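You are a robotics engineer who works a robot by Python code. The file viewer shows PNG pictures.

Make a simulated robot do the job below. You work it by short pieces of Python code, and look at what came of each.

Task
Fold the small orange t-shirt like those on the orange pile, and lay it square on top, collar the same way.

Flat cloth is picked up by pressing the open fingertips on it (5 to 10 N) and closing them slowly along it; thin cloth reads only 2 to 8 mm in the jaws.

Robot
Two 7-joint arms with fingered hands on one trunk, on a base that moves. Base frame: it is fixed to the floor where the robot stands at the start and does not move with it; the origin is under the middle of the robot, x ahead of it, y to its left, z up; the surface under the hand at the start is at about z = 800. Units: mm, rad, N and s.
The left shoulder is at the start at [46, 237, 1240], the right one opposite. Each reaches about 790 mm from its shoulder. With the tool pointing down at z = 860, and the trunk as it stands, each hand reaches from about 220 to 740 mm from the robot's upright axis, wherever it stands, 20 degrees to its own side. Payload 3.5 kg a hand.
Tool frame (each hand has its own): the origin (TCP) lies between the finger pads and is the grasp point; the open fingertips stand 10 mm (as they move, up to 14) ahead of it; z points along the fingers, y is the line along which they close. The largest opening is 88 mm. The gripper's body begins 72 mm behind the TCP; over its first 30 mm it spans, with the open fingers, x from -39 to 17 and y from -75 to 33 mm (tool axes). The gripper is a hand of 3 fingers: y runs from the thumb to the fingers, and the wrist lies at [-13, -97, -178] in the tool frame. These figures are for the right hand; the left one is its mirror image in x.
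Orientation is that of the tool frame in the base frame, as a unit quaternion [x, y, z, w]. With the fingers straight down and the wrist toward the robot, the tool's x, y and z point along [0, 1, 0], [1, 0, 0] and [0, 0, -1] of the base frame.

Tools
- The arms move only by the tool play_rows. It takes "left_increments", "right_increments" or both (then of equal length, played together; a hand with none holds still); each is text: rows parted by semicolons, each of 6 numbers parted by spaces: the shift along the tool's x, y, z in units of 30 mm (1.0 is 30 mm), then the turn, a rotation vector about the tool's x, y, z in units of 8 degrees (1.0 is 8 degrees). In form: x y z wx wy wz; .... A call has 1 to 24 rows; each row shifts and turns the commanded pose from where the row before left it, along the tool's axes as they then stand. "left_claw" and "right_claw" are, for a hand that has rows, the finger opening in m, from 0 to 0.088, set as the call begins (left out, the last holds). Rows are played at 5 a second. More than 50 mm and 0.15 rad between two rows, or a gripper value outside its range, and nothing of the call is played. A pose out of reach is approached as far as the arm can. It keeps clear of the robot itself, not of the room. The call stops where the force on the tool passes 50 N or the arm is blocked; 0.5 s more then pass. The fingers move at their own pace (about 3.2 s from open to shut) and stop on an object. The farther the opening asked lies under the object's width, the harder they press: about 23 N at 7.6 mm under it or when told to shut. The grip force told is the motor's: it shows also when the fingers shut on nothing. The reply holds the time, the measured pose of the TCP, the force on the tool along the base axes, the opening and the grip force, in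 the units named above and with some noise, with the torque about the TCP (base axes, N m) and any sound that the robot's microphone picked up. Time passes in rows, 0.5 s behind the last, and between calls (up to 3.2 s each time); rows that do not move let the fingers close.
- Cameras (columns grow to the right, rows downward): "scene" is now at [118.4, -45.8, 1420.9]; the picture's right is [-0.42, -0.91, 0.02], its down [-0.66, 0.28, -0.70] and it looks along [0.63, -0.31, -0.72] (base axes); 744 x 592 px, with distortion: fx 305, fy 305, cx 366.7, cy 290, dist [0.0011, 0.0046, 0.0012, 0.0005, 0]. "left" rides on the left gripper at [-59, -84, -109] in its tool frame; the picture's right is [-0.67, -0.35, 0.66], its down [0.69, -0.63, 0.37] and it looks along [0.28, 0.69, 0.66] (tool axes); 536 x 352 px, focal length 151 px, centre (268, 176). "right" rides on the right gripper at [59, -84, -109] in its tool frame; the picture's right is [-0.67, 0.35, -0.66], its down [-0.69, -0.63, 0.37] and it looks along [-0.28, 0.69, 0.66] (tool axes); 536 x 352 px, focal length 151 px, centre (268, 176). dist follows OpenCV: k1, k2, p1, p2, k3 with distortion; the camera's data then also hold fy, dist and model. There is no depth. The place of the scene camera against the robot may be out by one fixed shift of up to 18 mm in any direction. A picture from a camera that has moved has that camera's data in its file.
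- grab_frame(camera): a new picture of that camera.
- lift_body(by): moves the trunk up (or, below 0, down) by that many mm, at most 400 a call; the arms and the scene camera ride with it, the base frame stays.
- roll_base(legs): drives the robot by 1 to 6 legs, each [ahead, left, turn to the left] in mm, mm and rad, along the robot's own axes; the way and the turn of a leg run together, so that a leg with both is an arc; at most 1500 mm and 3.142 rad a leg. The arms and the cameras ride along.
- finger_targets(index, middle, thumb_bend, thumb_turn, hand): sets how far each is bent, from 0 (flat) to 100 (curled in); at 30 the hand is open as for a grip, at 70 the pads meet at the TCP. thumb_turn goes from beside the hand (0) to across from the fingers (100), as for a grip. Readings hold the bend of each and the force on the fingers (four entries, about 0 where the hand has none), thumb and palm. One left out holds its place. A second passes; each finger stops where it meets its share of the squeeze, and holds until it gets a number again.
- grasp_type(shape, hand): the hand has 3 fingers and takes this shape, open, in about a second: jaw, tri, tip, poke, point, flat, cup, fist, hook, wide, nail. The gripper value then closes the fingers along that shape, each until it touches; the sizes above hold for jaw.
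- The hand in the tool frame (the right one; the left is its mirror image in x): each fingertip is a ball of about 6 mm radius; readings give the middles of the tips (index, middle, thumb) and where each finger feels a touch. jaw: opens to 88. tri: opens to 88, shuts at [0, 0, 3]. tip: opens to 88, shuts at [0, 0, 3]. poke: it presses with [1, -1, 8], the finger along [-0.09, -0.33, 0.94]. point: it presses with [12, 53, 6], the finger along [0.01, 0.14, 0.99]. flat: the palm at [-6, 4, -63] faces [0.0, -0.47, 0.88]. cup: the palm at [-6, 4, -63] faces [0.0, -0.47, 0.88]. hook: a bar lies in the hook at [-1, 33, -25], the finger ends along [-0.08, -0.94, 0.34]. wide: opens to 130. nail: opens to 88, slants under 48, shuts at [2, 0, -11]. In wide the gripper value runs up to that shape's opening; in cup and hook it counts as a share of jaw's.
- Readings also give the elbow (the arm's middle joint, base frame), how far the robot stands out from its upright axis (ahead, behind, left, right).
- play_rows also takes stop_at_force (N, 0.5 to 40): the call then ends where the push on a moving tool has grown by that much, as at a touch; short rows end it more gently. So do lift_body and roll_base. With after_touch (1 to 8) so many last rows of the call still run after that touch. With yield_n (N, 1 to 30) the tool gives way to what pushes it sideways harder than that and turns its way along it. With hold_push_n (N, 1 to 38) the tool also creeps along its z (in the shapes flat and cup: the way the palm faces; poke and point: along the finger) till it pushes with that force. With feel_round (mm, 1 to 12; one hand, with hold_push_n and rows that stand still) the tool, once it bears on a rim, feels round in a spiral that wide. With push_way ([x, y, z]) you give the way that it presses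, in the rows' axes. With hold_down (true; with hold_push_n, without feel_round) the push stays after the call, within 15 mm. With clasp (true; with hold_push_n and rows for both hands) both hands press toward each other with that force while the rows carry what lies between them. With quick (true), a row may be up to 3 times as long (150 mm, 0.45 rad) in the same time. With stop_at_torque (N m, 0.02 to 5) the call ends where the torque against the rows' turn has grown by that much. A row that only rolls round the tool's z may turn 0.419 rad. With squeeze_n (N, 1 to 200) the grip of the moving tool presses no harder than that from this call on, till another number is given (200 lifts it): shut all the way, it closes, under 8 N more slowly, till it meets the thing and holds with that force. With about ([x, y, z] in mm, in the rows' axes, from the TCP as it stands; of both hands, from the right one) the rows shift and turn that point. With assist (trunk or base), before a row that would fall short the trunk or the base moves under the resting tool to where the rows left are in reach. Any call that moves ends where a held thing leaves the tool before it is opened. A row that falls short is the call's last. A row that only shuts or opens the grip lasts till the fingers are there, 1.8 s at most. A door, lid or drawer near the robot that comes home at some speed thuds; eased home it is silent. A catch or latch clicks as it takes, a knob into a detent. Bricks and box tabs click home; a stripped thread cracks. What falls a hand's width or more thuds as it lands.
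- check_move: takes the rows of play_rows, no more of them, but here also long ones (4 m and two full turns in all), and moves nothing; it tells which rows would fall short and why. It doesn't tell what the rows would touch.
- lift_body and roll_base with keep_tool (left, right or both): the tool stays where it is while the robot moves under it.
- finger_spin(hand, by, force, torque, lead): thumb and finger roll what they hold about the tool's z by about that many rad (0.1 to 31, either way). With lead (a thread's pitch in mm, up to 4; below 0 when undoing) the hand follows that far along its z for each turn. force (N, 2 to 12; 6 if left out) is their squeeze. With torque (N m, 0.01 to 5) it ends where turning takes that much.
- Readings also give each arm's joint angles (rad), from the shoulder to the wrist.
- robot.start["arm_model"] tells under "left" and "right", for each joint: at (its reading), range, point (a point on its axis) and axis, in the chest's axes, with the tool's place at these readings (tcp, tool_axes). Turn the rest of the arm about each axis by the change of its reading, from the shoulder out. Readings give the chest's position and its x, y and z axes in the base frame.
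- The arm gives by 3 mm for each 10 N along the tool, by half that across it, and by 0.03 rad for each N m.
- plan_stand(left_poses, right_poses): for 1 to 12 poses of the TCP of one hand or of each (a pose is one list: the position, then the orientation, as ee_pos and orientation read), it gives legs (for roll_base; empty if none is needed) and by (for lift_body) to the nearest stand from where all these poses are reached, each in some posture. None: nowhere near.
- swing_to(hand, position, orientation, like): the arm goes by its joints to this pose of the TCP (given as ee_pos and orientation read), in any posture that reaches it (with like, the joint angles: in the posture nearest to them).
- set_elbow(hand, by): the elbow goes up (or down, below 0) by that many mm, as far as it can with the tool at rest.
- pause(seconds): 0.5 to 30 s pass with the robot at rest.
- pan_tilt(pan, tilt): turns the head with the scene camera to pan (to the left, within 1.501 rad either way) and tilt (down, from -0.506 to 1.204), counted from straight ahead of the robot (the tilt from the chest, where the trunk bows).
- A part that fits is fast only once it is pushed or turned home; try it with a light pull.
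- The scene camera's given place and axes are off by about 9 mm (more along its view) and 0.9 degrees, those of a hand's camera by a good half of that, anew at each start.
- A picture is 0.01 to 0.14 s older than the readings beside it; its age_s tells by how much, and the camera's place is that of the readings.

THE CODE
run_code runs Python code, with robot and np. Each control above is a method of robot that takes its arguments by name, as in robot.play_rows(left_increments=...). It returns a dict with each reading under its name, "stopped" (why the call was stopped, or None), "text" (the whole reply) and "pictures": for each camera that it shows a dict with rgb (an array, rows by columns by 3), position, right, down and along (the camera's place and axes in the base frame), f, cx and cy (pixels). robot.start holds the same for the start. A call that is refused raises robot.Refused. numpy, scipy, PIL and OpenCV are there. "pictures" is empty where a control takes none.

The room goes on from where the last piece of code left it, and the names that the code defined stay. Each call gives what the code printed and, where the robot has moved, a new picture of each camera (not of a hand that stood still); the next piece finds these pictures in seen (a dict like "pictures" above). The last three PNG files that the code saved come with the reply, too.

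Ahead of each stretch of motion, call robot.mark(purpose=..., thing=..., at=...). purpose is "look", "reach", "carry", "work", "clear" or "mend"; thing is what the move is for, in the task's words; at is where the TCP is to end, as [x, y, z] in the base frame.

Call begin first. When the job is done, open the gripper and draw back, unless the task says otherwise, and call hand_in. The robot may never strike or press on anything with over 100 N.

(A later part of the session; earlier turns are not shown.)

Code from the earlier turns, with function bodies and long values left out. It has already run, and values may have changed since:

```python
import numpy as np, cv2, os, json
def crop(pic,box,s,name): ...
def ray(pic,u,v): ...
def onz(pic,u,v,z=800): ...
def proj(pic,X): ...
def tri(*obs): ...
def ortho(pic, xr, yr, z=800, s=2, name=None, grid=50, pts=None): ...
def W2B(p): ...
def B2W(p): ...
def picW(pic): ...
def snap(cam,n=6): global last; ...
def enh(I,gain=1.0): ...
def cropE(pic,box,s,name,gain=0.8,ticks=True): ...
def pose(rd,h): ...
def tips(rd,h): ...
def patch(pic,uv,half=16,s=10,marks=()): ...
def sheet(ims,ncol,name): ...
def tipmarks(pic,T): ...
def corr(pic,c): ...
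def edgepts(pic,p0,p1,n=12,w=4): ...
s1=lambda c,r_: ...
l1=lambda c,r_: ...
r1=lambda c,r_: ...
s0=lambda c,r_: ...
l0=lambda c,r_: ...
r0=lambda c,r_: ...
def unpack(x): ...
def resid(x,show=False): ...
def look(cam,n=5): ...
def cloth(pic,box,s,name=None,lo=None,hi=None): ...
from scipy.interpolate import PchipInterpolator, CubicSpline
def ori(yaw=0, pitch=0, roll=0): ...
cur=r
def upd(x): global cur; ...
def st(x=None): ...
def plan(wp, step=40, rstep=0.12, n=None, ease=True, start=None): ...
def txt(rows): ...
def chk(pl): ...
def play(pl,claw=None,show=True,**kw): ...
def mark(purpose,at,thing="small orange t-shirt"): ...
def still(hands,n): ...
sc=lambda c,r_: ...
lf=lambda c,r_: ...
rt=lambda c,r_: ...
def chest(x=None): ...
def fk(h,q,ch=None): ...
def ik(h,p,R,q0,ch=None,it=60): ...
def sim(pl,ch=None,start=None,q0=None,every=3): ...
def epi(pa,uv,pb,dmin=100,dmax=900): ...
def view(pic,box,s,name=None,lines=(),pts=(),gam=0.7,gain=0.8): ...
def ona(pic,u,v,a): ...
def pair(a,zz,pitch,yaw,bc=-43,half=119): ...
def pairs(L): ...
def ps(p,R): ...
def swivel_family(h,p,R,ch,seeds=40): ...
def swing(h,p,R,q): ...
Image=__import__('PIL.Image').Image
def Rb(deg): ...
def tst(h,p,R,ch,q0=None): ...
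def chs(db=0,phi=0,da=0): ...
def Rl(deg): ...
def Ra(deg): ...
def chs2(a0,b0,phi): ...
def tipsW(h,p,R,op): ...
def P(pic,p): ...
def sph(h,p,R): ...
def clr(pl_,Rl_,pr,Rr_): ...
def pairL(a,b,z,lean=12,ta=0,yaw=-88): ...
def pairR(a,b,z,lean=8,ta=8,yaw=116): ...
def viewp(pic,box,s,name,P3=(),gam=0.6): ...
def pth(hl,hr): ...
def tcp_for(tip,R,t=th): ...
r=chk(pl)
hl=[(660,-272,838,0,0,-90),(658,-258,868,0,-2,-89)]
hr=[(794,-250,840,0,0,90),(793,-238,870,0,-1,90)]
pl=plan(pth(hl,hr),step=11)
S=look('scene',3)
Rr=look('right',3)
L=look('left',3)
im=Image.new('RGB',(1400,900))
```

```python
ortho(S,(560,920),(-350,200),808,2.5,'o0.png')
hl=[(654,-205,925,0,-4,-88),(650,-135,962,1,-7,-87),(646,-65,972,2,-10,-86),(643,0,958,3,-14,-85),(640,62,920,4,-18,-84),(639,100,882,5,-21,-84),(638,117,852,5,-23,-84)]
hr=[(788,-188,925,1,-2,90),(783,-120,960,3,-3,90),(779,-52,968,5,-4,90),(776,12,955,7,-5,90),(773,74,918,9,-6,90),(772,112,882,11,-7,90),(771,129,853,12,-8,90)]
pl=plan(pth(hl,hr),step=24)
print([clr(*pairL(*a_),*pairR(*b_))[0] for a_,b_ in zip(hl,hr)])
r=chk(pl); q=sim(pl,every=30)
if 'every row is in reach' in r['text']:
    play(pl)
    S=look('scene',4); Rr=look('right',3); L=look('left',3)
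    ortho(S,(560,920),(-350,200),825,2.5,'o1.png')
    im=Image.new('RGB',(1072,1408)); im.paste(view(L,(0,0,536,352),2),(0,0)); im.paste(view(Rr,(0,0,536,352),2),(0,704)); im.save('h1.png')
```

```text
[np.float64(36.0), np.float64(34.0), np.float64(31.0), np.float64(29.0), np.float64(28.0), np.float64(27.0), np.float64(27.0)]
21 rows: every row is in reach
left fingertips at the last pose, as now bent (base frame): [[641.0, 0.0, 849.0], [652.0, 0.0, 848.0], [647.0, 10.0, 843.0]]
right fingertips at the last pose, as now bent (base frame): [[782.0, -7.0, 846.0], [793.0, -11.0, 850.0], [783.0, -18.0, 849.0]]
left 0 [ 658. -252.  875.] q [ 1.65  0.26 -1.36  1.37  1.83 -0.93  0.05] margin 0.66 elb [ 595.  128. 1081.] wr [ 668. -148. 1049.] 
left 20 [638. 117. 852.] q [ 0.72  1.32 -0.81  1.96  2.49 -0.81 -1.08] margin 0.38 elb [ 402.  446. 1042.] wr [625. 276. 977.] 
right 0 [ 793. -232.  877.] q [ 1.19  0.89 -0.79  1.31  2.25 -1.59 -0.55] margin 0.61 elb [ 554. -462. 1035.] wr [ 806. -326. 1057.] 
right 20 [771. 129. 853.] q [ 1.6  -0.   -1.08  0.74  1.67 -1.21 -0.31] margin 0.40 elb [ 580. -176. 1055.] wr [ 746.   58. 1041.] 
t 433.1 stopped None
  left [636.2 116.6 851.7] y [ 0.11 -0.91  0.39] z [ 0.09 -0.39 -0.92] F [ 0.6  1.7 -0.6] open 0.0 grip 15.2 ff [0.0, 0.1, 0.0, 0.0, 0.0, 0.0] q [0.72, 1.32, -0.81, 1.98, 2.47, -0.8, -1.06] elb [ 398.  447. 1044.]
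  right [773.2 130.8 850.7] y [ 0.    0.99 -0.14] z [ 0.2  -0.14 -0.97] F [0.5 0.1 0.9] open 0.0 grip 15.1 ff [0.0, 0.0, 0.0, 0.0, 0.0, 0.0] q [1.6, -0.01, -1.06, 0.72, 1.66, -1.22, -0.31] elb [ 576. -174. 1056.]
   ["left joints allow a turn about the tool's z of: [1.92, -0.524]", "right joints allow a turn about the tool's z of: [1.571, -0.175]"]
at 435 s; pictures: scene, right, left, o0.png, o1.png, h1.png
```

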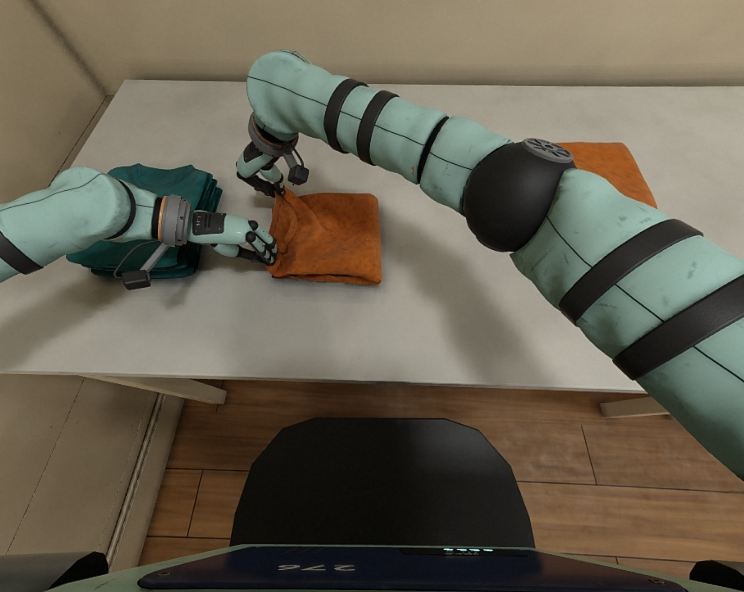

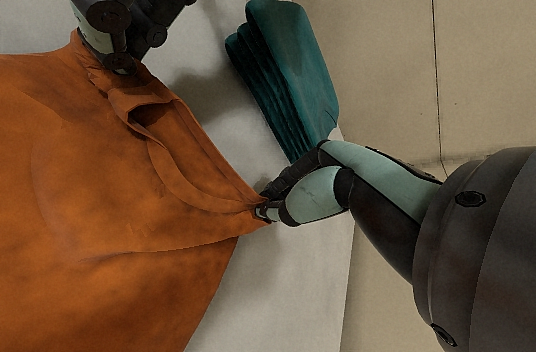

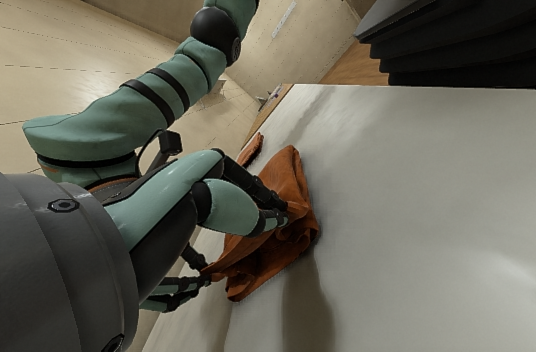

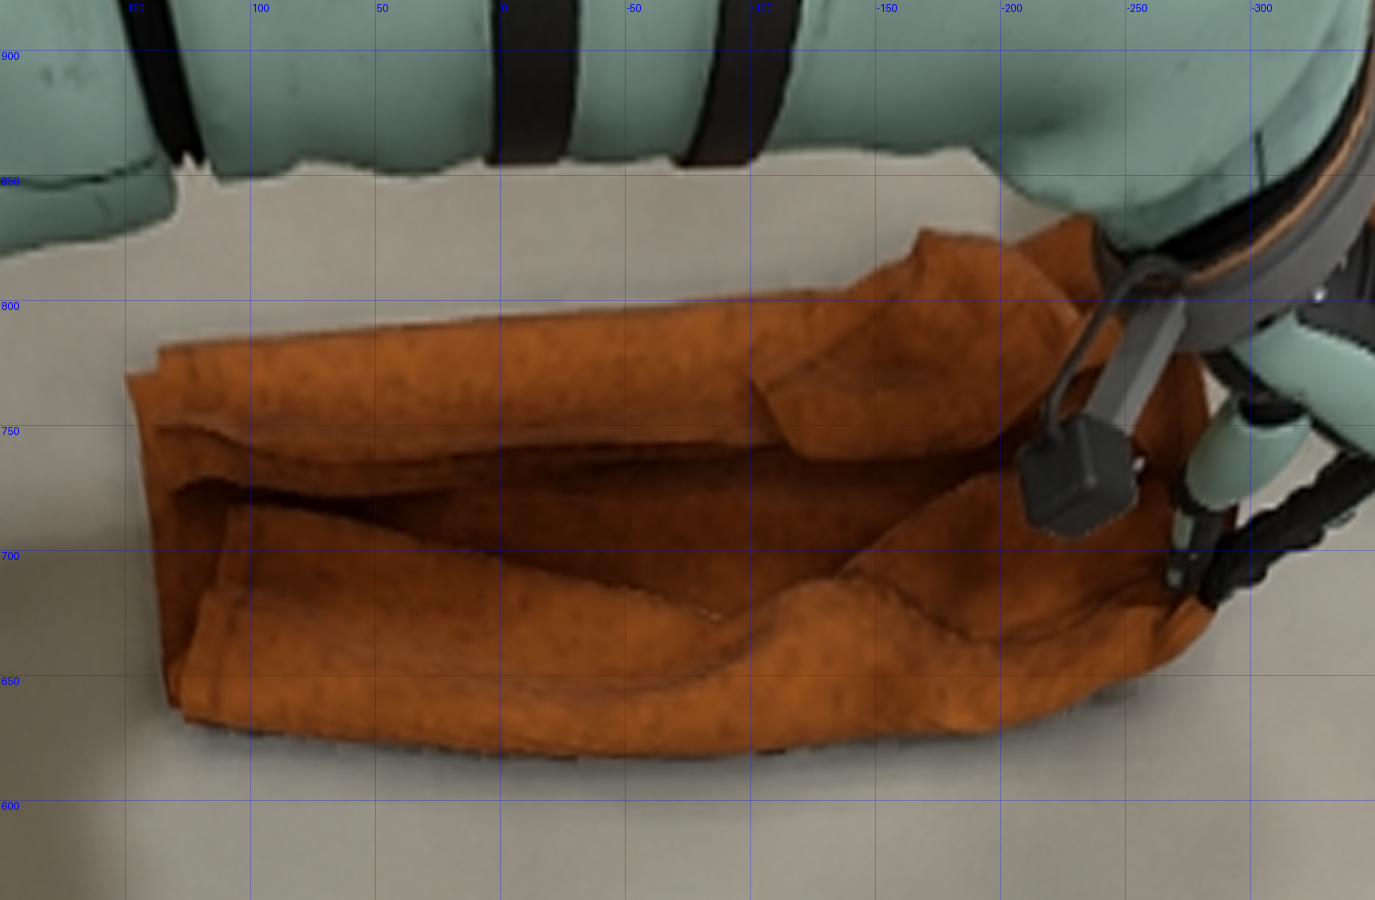

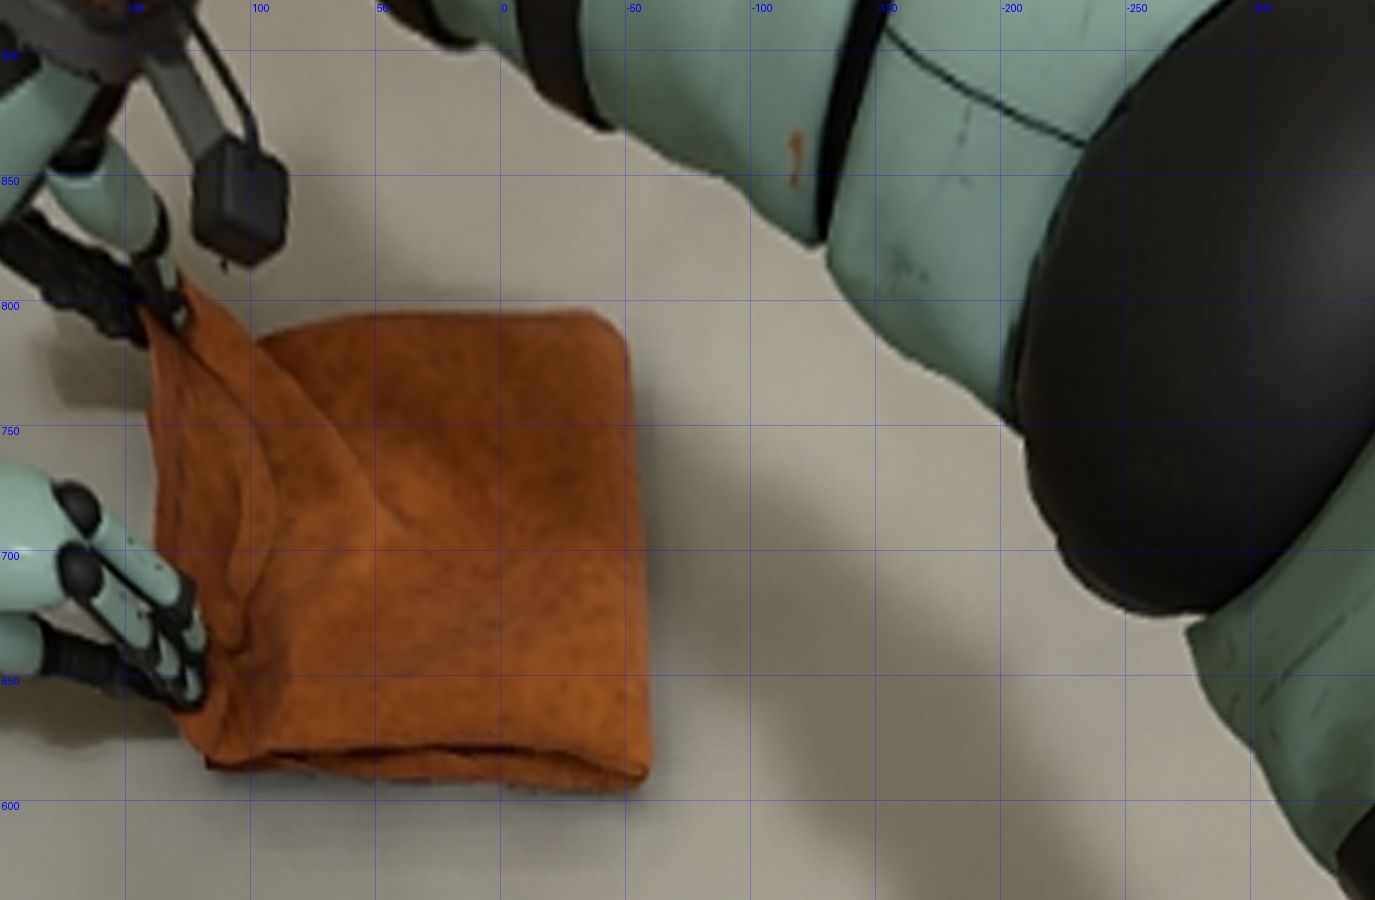

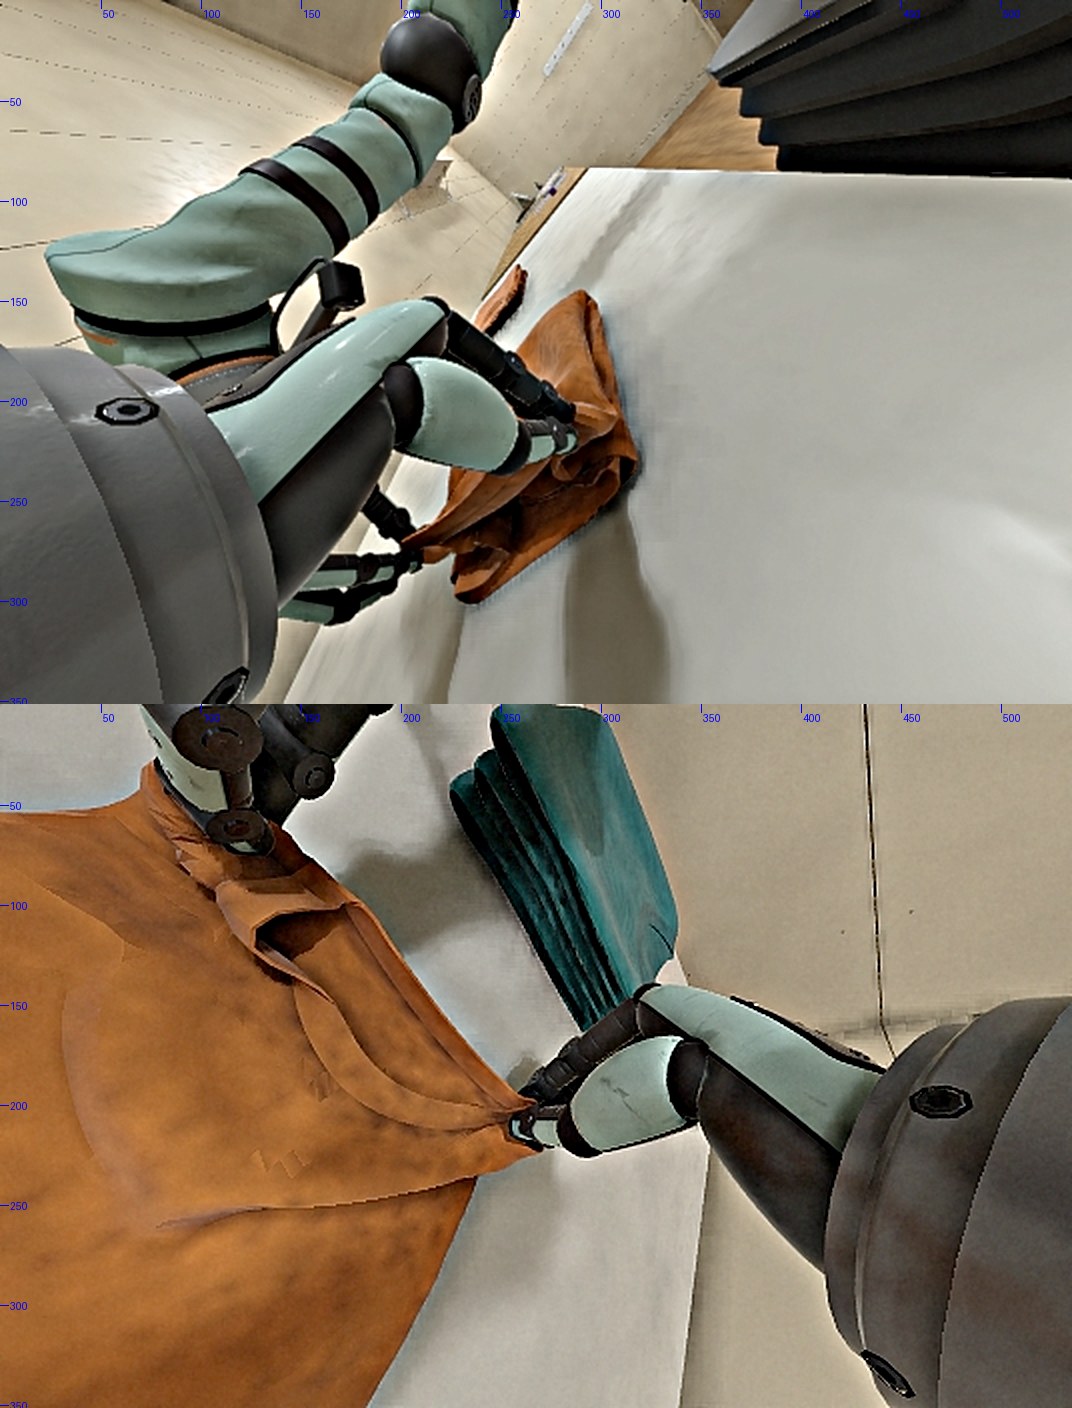

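```python
pl=plan(pth([(637,124,842,5,-23,-84)],[(770,134,841,13,-7,90)]),n=3)
r=chk(pl)
if 'every row is in reach' in r['text']:
    play(pl,show=False)
    mark('clear',(640,135,895))
    play(still(['left','right'],6),claw={'left':28,'right':28},show=False)
    pl=plan(pth([(636,130,862,5,-20,-84),(632,138,895,4,-12,-80)],[(770,135,862,12,-5,90),(772,128,896,10,0,90)]),step=14)
    play(pl)
    S=look('scene',5); Rr=look('right',3); L=look('left',3)
    ortho(S,(560,920),(-150,250),825,3,'o1.png')
    im=Image.new('RGB',(1072,1408)); im.paste(view(L,(0,0,536,352),2),(0,0)); im.paste(view(Rr,(0,0,536,352),2),(0,704)); im.save('h1.png')
```

```text
3 rows: every row is in reach
left fingertips at the last pose, as now bent (base frame): [[644.0, 7.0, 839.0], [655.0, 7.0, 838.0], [649.0, 17.0, 834.0]]
right fingertips at the last pose, as now bent (base frame): [[779.0, -3.0, 836.0], [790.0, -7.0, 840.0], [781.0, -15.0, 839.0]]
t 442.7 stopped None
  left [631.9 137.7 895.5] y [ 0.17 -0.96  0.21] z [ 0.07 -0.2  -0.98] F [-0.3 -0.6 -0.8] open 28.6 grip 0.1 ff [0.0, 0.0, 0.0, 0.0, 0.0, 0.0] q [0.93, 1.49, -0.91, 2.11, 2.31, -0.82, -0.71] elb [ 399.  454. 1107.]
  right [771.6 127.6 896.6] y [-0.01  1.    0.01] z [ 0.18  0.01 -0.98] F [ 2.2  0.3 -0.4] open 29.2 grip 0.1 ff [0.0, 0.1, 0.1, 0.0, 0.1, 0.0] q [1.58, 0.12, -1.02, 0.93, 1.73, -1.18, -0.27] elb [ 592. -214. 1061.]
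   ["left joints allow a turn about the tool's z of: [4.014, -0.349]", "right joints allow a turn about the tool's z of: [1.92, -0.349]"]
at 443 s; pictures: scene, right, left, o1.png, h1.png
```

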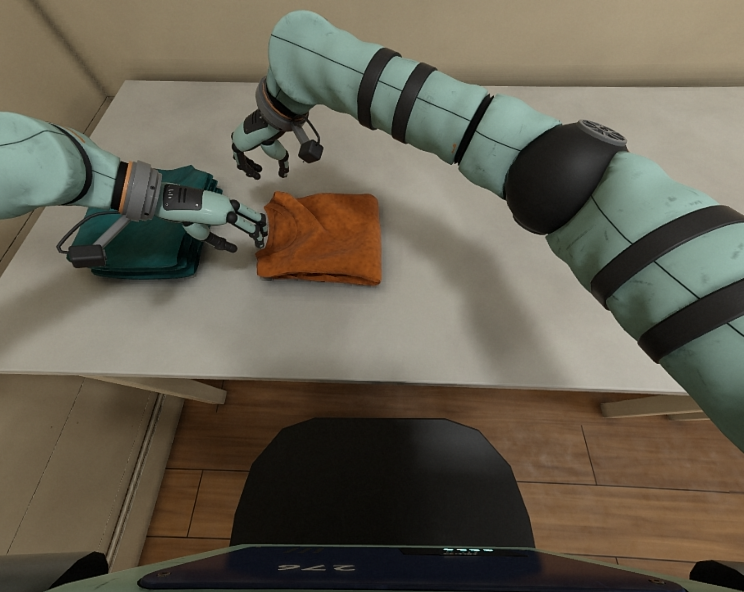

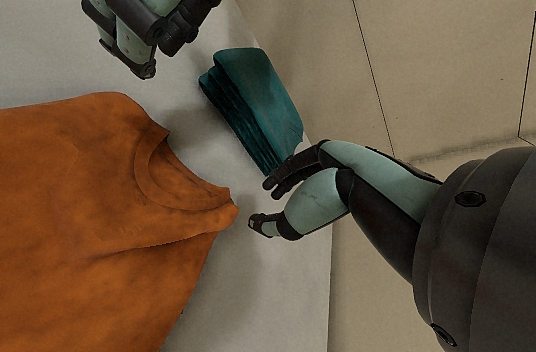

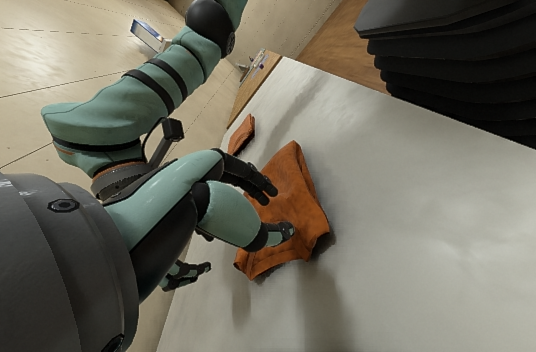

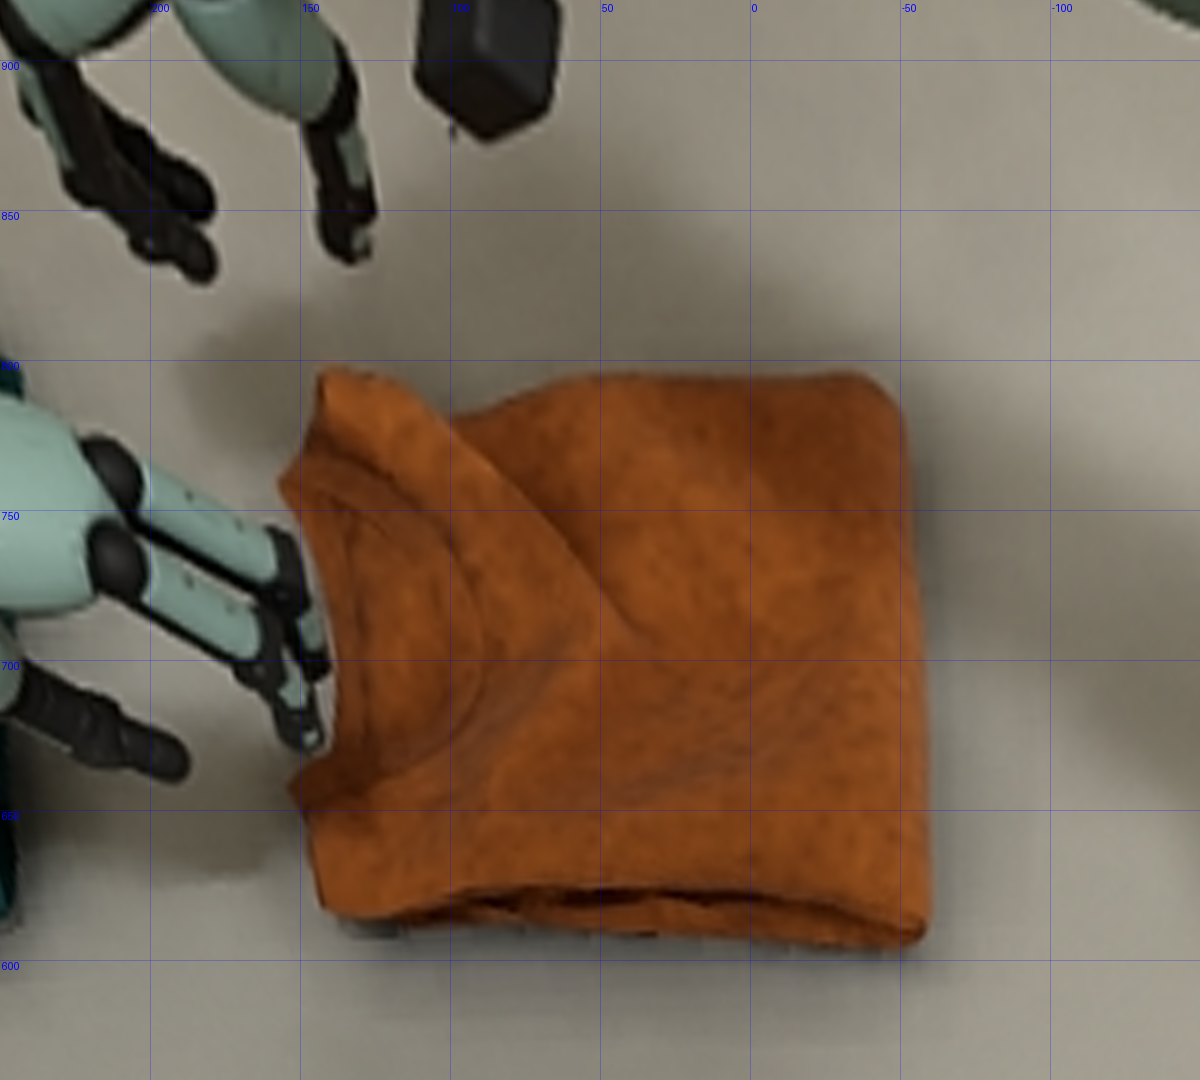

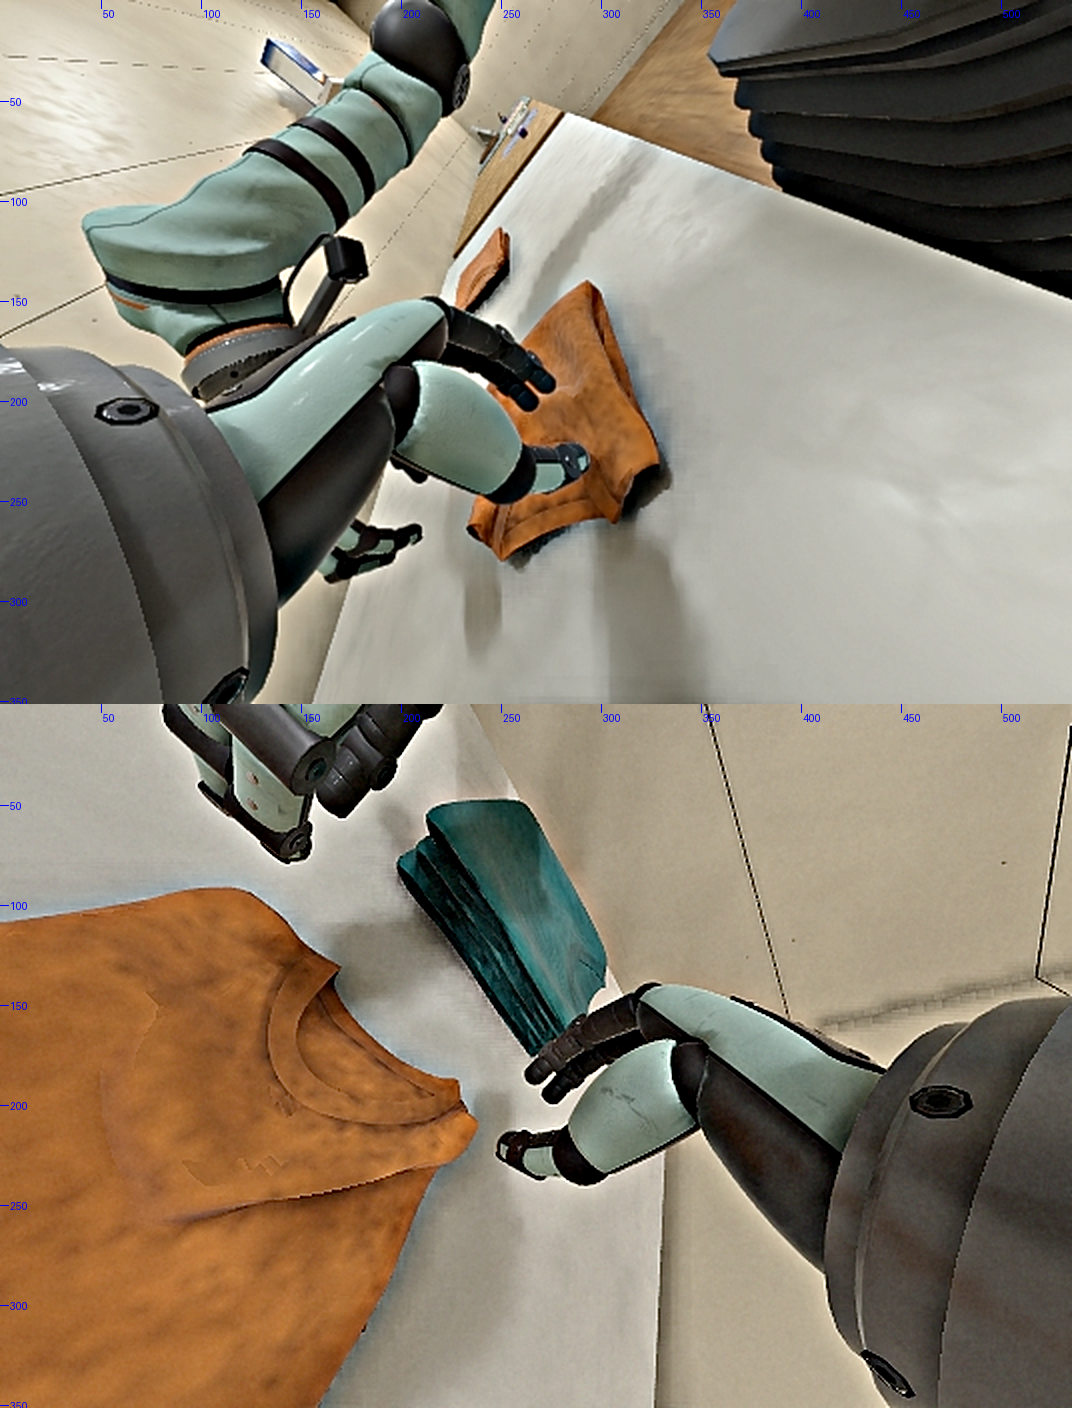

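```python
def tract(path,Lx,h0=91):
    path=np.array(path,float); s=np.r_[0,np.cumsum(np.linalg.norm(np.diff(path,axis=0),axis=1))]
    f=PchipInterpolator(s,path); t=path[0]+Lx*np.array([np.cos(np.radians(h0)),np.sin(np.radians(h0))]); out=[]; k=1
    for x in np.linspace(0,s[-1],600):
        p=f(x); d=t-p; t=p+d/np.linalg.norm(d)*Lx
        if x>=s[k]-1e-6: out.append((p.round().tolist(),round(np.degrees(np.arctan2(d[1],d[0])),1),round(p[0]+d[0]/np.linalg.norm(d)*205))); k=min(k+1,len(s)-1)
    return out
path=[(701,-48),(730,-62),(800,-100),(860,-160),(884,-230),(884,-300),(874,-400),(862,-480),(855,-540)]
for Lx in (120,150,180): print(Lx,tract(path,Lx))
print(chest()[0], cur['robot x, y, heading'], cur['stands out'])
Rp=ori(93,8,-12)
st0={'right':(np.array([701,-45,815.]),Rp)}
pl0=plan({'right':[((735,30,905),ori(92,4,-11)),((701,-45,860),Rp),((701,-45,815),Rp)]},step=25); q=sim(pl0,every=30)
w=[((725,-58,860),ori(96,8,-12)),((800,-100,880),ori(106,8,-14)),((860,-160,885),ori(112,8,-16)),((884,-230,888),ori(110,8,-18)),((884,-280,890),ori(106,8,-18))]
pl1=plan({'right':w},step=25,start=st0); q=sim(pl1,start=st0,q0=q,every=2)
```

```text
120 [([731.0, -62.0], np.float64(104.1), 681), ([801.0, -101.0], np.float64(125.7), 681), ([860.0, -161.0], np.float64(129.5), 730), ([884.0, -231.0], np.float64(119.4), 783), ([884.0, -301.0], np.float64(106.7), 825), ([874.0, -400.0], np.float64(93.9), 860), ([862.0, -480.0], np.float64(87.8), 870), ([855.0, -540.0], np.float64(86.1), 869)]
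150 [([731.0, -62.0], np.float64(101.6), 689), ([801.0, -101.0], np.float64(120.7), 696), ([860.0, -161.0], np.float64(126.2), 739), ([884.0, -231.0], np.float64(119.0), 785), ([884.0, -301.0], np.float64(108.5), 819), ([874.0, -400.0], np.float64(96.7), 850), ([862.0, -480.0], np.float64(90.4), 861), ([855.0, -540.0], np.float64(88.1), 862)]
180 [([731.0, -62.0], np.float64(100.0), 695), ([801.0, -101.0], np.float64(116.9), 708), ([860.0, -161.0], np.float64(123.1), 748), ([884.0, -231.0], np.float64(118.0), 788), ([884.0, -301.0], np.float64(109.2), 817), ([874.0, -400.0], np.float64(98.6), 843), ([862.0, -480.0], np.float64(92.5), 853), ([855.0, -540.0], np.float64(89.9), 855)]
[ 243.68317275  -65.6855488  1111.6       ] [202.7, -107.0, -0.144] [590.0, 260.0, 590.0, 310.0]
right 0 [767. 115. 899.] q [ 1.55  0.18 -1.02  1.02  1.72 -1.18 -0.25] margin 0.58 elb [ 598. -228. 1057.] wr [ 749.   16. 1075.] 
right 10 [701. -45. 815.] q [ 1.05  0.69 -0.98  1.75  1.57 -0.99 -0.33] margin 0.77 elb [ 546. -419.  971.] wr [ 683. -167.  976.] 
right 0 [705. -47. 828.] q [ 1.08  0.7  -0.97  1.74  1.62 -1.01 -0.34] margin 0.77 elb [ 550. -421.  979.] wr [ 688. -169.  989.] 
right 2 [729. -60. 862.] q [ 1.15  0.73 -0.93  1.68  1.82 -1.09 -0.46] margin 0.84 elb [ 561. -422. 1002.] wr [ 718. -182. 1023.] 
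right 4 [768. -80. 875.] q [ 1.2   0.71 -0.88  1.47  2.04 -1.22 -0.71] margin 0.82 elb [ 569. -413. 1013.] wr [ 765. -204. 1036.] 
right 6 [ 808. -106.  881.] q [ 1.25  0.67 -0.83  1.22  2.21 -1.38 -0.93] margin 0.65 elb [ 579. -397. 1022.] wr [ 813. -231. 1041.] 
right 8 [ 844. -138.  884.] q [ 1.32  0.62 -0.79  0.94  2.34 -1.55 -1.11] margin 0.52 elb [ 589. -378. 1034.] wr [ 853. -263. 1043.] 
right 10 [ 869. -177.  886.] q [ 1.37  0.59 -0.76  0.69  2.42 -1.69 -1.25] margin 0.44 elb [ 596. -365. 1048.] wr [ 877. -302. 1045.] 
right 12 [ 884. -222.  888.] q [ 1.4   0.6  -0.73  0.52  2.46 -1.78 -1.35] margin 0.40 elb [ 599. -366. 1059.] wr [ 885. -349. 1046.] 
right 14 [ 884. -268.  890.] q [ 1.36  0.69 -0.71  0.55  2.48 -1.79 -1.35] margin 0.38 elb [ 591. -393. 1058.] wr [ 878. -395. 1047.] 
right 15 [ 884. -280.  890.] q [ 1.36  0.71 -0.7   0.55  2.48 -1.8  -1.35] margin 0.38 elb [ 589. -399. 1059.] wr [ 876. -407. 1048.]
at 443 s; pictures: none, as the robot has not moved
```

```python
Rp=ori(93,8,-12)
pl=plan({'left':[((622,165,940),Ra(-6)@Rl(2)@ori(-68)),((620,215,985),ori(-48))],
         'right':[((735,30,900),ori(92,4,-11)),((701,-49,862),Rp)]},step=24)
r=chk(pl)
if 'every row is in reach' in r['text']:
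    mark('reach',(701,-50,816))
    play(pl,claw={'right':36})
    print(tips(cur,'right').round())
    S=look('scene',6); Rr=look('right',4); L=look('left',3)
    a=ortho(S,(570,850),(-120,200),820,2.4,grid=20); b=ortho(Rr,(570,850),(-120,200),820,2.4,grid=20)
    im=Image.new('RGB',(a.width*2,a.height)); im.paste(a,(0,0)); im.paste(b,(a.width,0)); im.save('o2.png')
    view(Rr,(60,0,400,300),3.5,'h1.png')
```

```text
10 rows: every row is in reach
left fingertips at the last pose, as now bent (base frame): [[654.0, 82.0, 981.0], [666.0, 90.0, 981.0], [637.0, 120.0, 982.0]]
right fingertips at the last pose, as now bent (base frame): [[679.0, -151.0, 861.0], [694.0, -154.0, 864.0], [679.0, -193.0, 857.0]]
t 445.3 stopped None
  left [619.8 215.  984.4] y [ 0.67 -0.74  0.  ] z [-0. -0. -1.] F [ 1.3 -1.1 -0.6] open 28.6 grip 0.1 ff [0.0, 0.0, 0.0, 0.1, 0.0, 0.0] q [1.12, 1.88, -0.89, 2.27, 2.17, -0.9, 0.06] elb [ 327.  458. 1202.]
  right [700.3 -49.3 862.2] y [-0.05  0.99  0.14] z [ 0.2   0.15 -0.97] F [2.  1.3 1.4] open 35.7 grip 0.1 ff [0.0, 0.1, 0.0, 0.0, 0.0, 0.0] q [1.13, 0.74, -0.95, 1.83, 1.64, -1.07, -0.22] elb [ 555. -430.  997.]
   ["left joints allow a turn about the tool's z of: [1.047, -1.571]", "right joints allow a turn about the tool's z of: [2.269, -4.014]"]
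[[695. -25. 861.]
 [710. -24. 864.]
 [702. -73. 858.]]
at 445 s; pictures: scene, right, left, o2.png, h1.png
```

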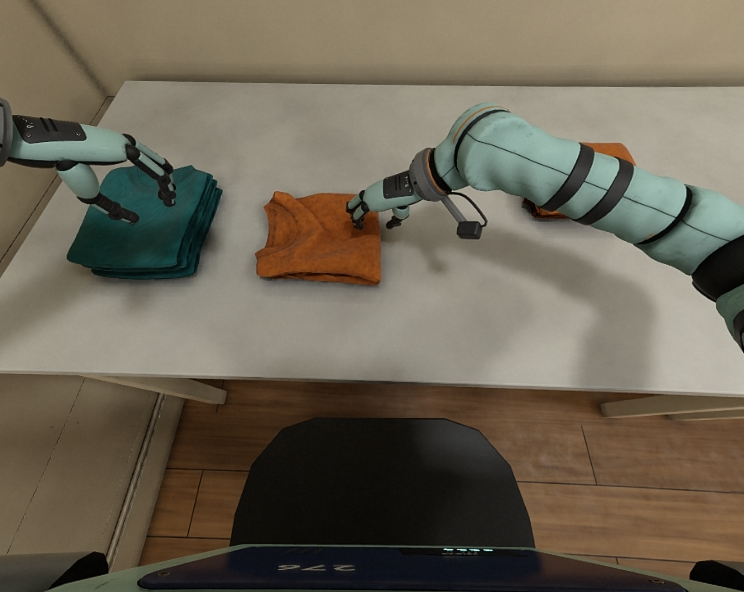

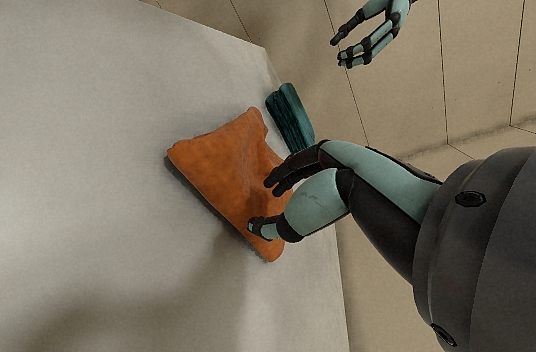

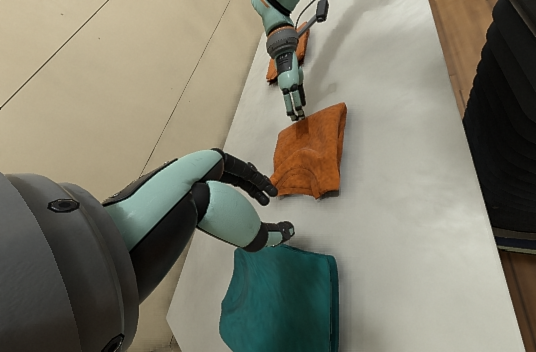

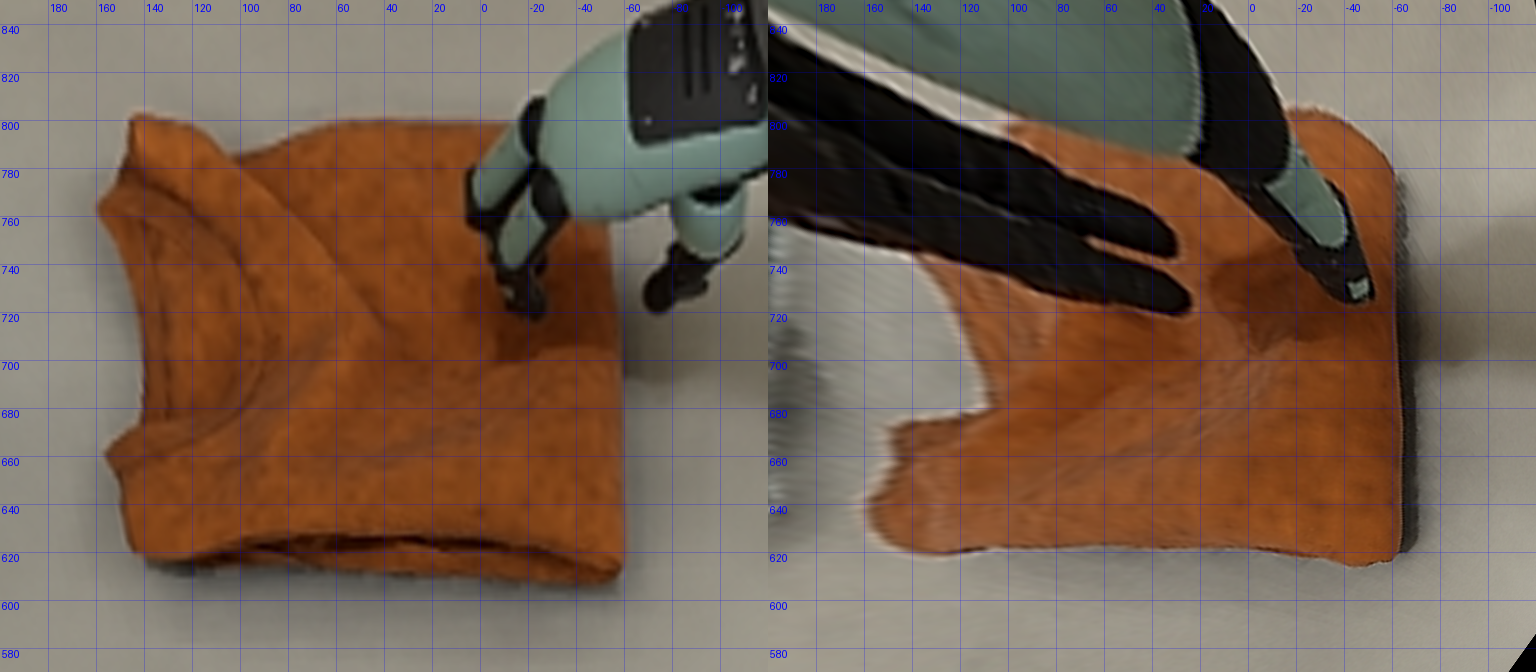

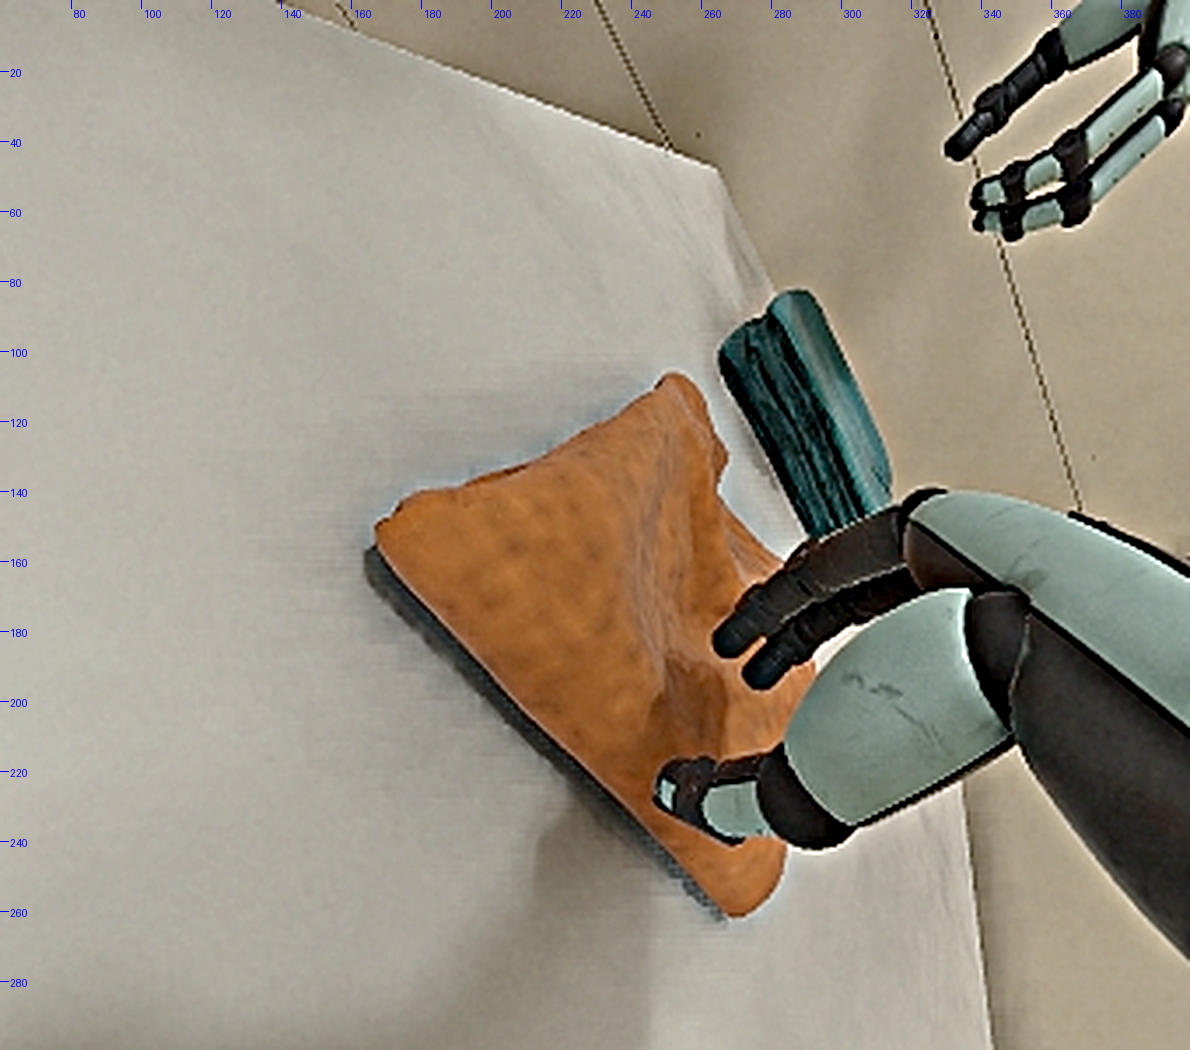

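```python
pl=plan({'right':[((703,-51,835),Rp),((703,-50,821),Rp)]},step=9)
play(pl,show=False)
play(still(['right'],8),hold_push_n=6)
print(tips(cur,'right').round())
Rr=look('right',3); S=look('scene',3)
view(Rr,(130,90,340,290),5,'h1.png')
```

```text
t 449.0 stopped None
  left [619.4 214.8 984.5] y [ 0.67 -0.74  0.  ] z [-0. -0. -1.] F [ 1.3 -1.1 -0.6] open 28.6 grip 0.0 ff [0.0, 0.0, 0.1, 0.0, 0.1, 0.0] q [1.12, 1.88, -0.89, 2.27, 2.17, -0.9, 0.06] elb [ 327.  458. 1202.]
  right [704.9 -48.4 813.9] y [-0.05  0.99  0.14] z [ 0.2   0.15 -0.97] F [ 1.5 -0.5  2.7] open 35.7 grip 0.1 ff [0.0, 0.0, 0.1, 0.1, 1.3, 0.0] q [1.05, 0.69, -0.97, 1.74, 1.58, -1.0, -0.33] elb [ 544. -422.  971.]
   ["right joints allow a turn about the tool's z of: [2.094, -3.84]"]
[[699. -24. 813.]
 [714. -23. 817.]
 [706. -72. 809.]]
at 450 s; pictures: scene, right, h1.png
```

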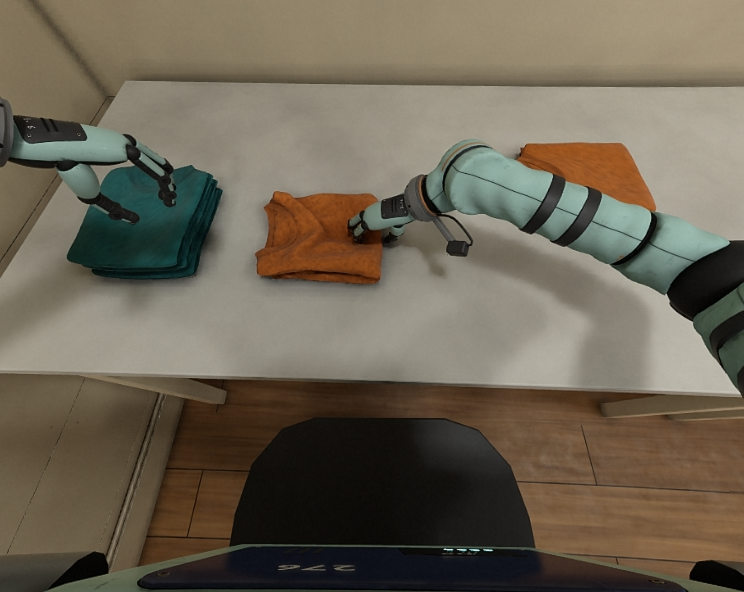

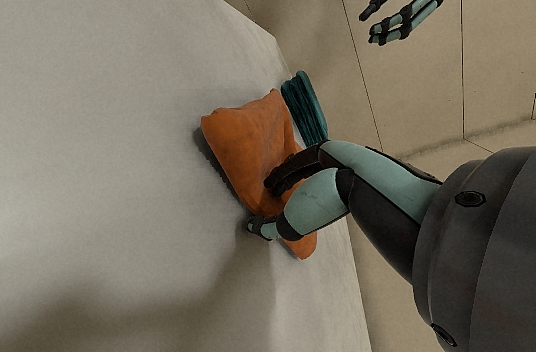

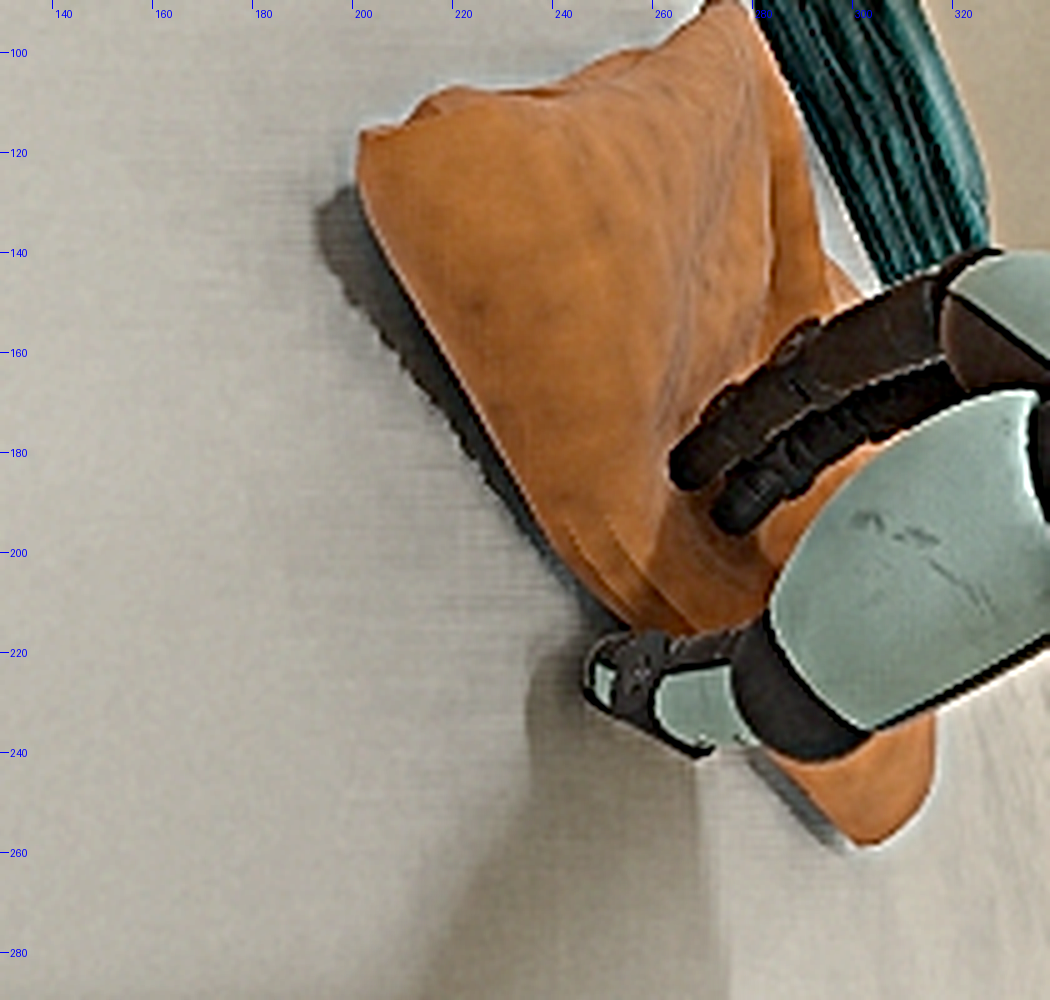

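```python
p,R=pose(cur,'right')
d=np.array([np.cos(np.radians(93)),np.sin(np.radians(93)),0])
pl=plan({'right':[(p+11*d,R)]},n=10,ease=False)
play(pl,claw={'right':0},hold_push_n=6,squeeze_n=16)
print(tips(cur,'right').round())
mark('carry',(855,-535,850))
pl=plan({'right':[((708,-41,838),ori(94,8,-12)),((726,-56,866),ori(96,8,-12))]},step=10)
play(pl)
Rr=look('right',3); S=look('scene',4); L=look('left',3)
view(Rr,(130,90,340,290),5,'h1.png')
view(S,(240,150,440,310),5,'s1.png')
view(L,(250,60,380,220),6,'l1.png')
```

```text
t 454.6 stopped None
  left [619.3 214.5 984.6] y [ 0.67 -0.74  0.  ] z [-0. -0. -1.] F [ 1.1 -0.9 -0.6] open 28.6 grip 0.0 ff [0.1, 0.0, 0.0, 0.0, 0.0, 0.1] q [1.12, 1.87, -0.89, 2.27, 2.17, -0.9, 0.06] elb [ 327.  457. 1202.]
  right [705.6 -37.1 813.5] y [-0.05  0.99  0.14] z [ 0.2   0.15 -0.97] F [ 0.7 -0.2  6.5] open 0.0 grip 16.2 ff [0.0, 0.1, 0.0, 0.1, 0.0, 0.0] q [1.07, 0.66, -0.98, 1.71, 1.56, -1.0, -0.32] elb [ 549. -412.  969.]
   ["right joints allow a turn about the tool's z of: [2.094, -3.84]"]
[[701. -33. 809.]
 [714. -33. 811.]
 [707. -46. 809.]]
t 456.8 stopped None
  left [619.6 214.7 984.4] y [ 0.67 -0.74  0.  ] z [-0. -0. -1.] F [ 1.1 -0.8 -0.6] open 28.6 grip 0.2 ff [0.0, 0.0, 0.0, 0.0, 0.0, 0.0] q [1.12, 1.88, -0.89, 2.27, 2.17, -0.9, 0.06] elb [ 327.  458. 1203.]
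  right [726.2 -55.9 864.2] y [-0.11  0.99  0.13] z [ 0.19  0.15 -0.97] F [ 0.9 -0.3  1.6] open 0.0 grip 15.7 ff [0.0, 0.0, 0.0, 0.0, 0.1, 0.1] q [1.16, 0.72, -0.93, 1.7, 1.79, -1.1, -0.41] elb [ 561. -422. 1003.]
   ["right joints allow a turn about the tool's z of: [2.443, -3.84]"]
at 459 s; pictures: scene, right, h1.png, s1.png, l1.png
```

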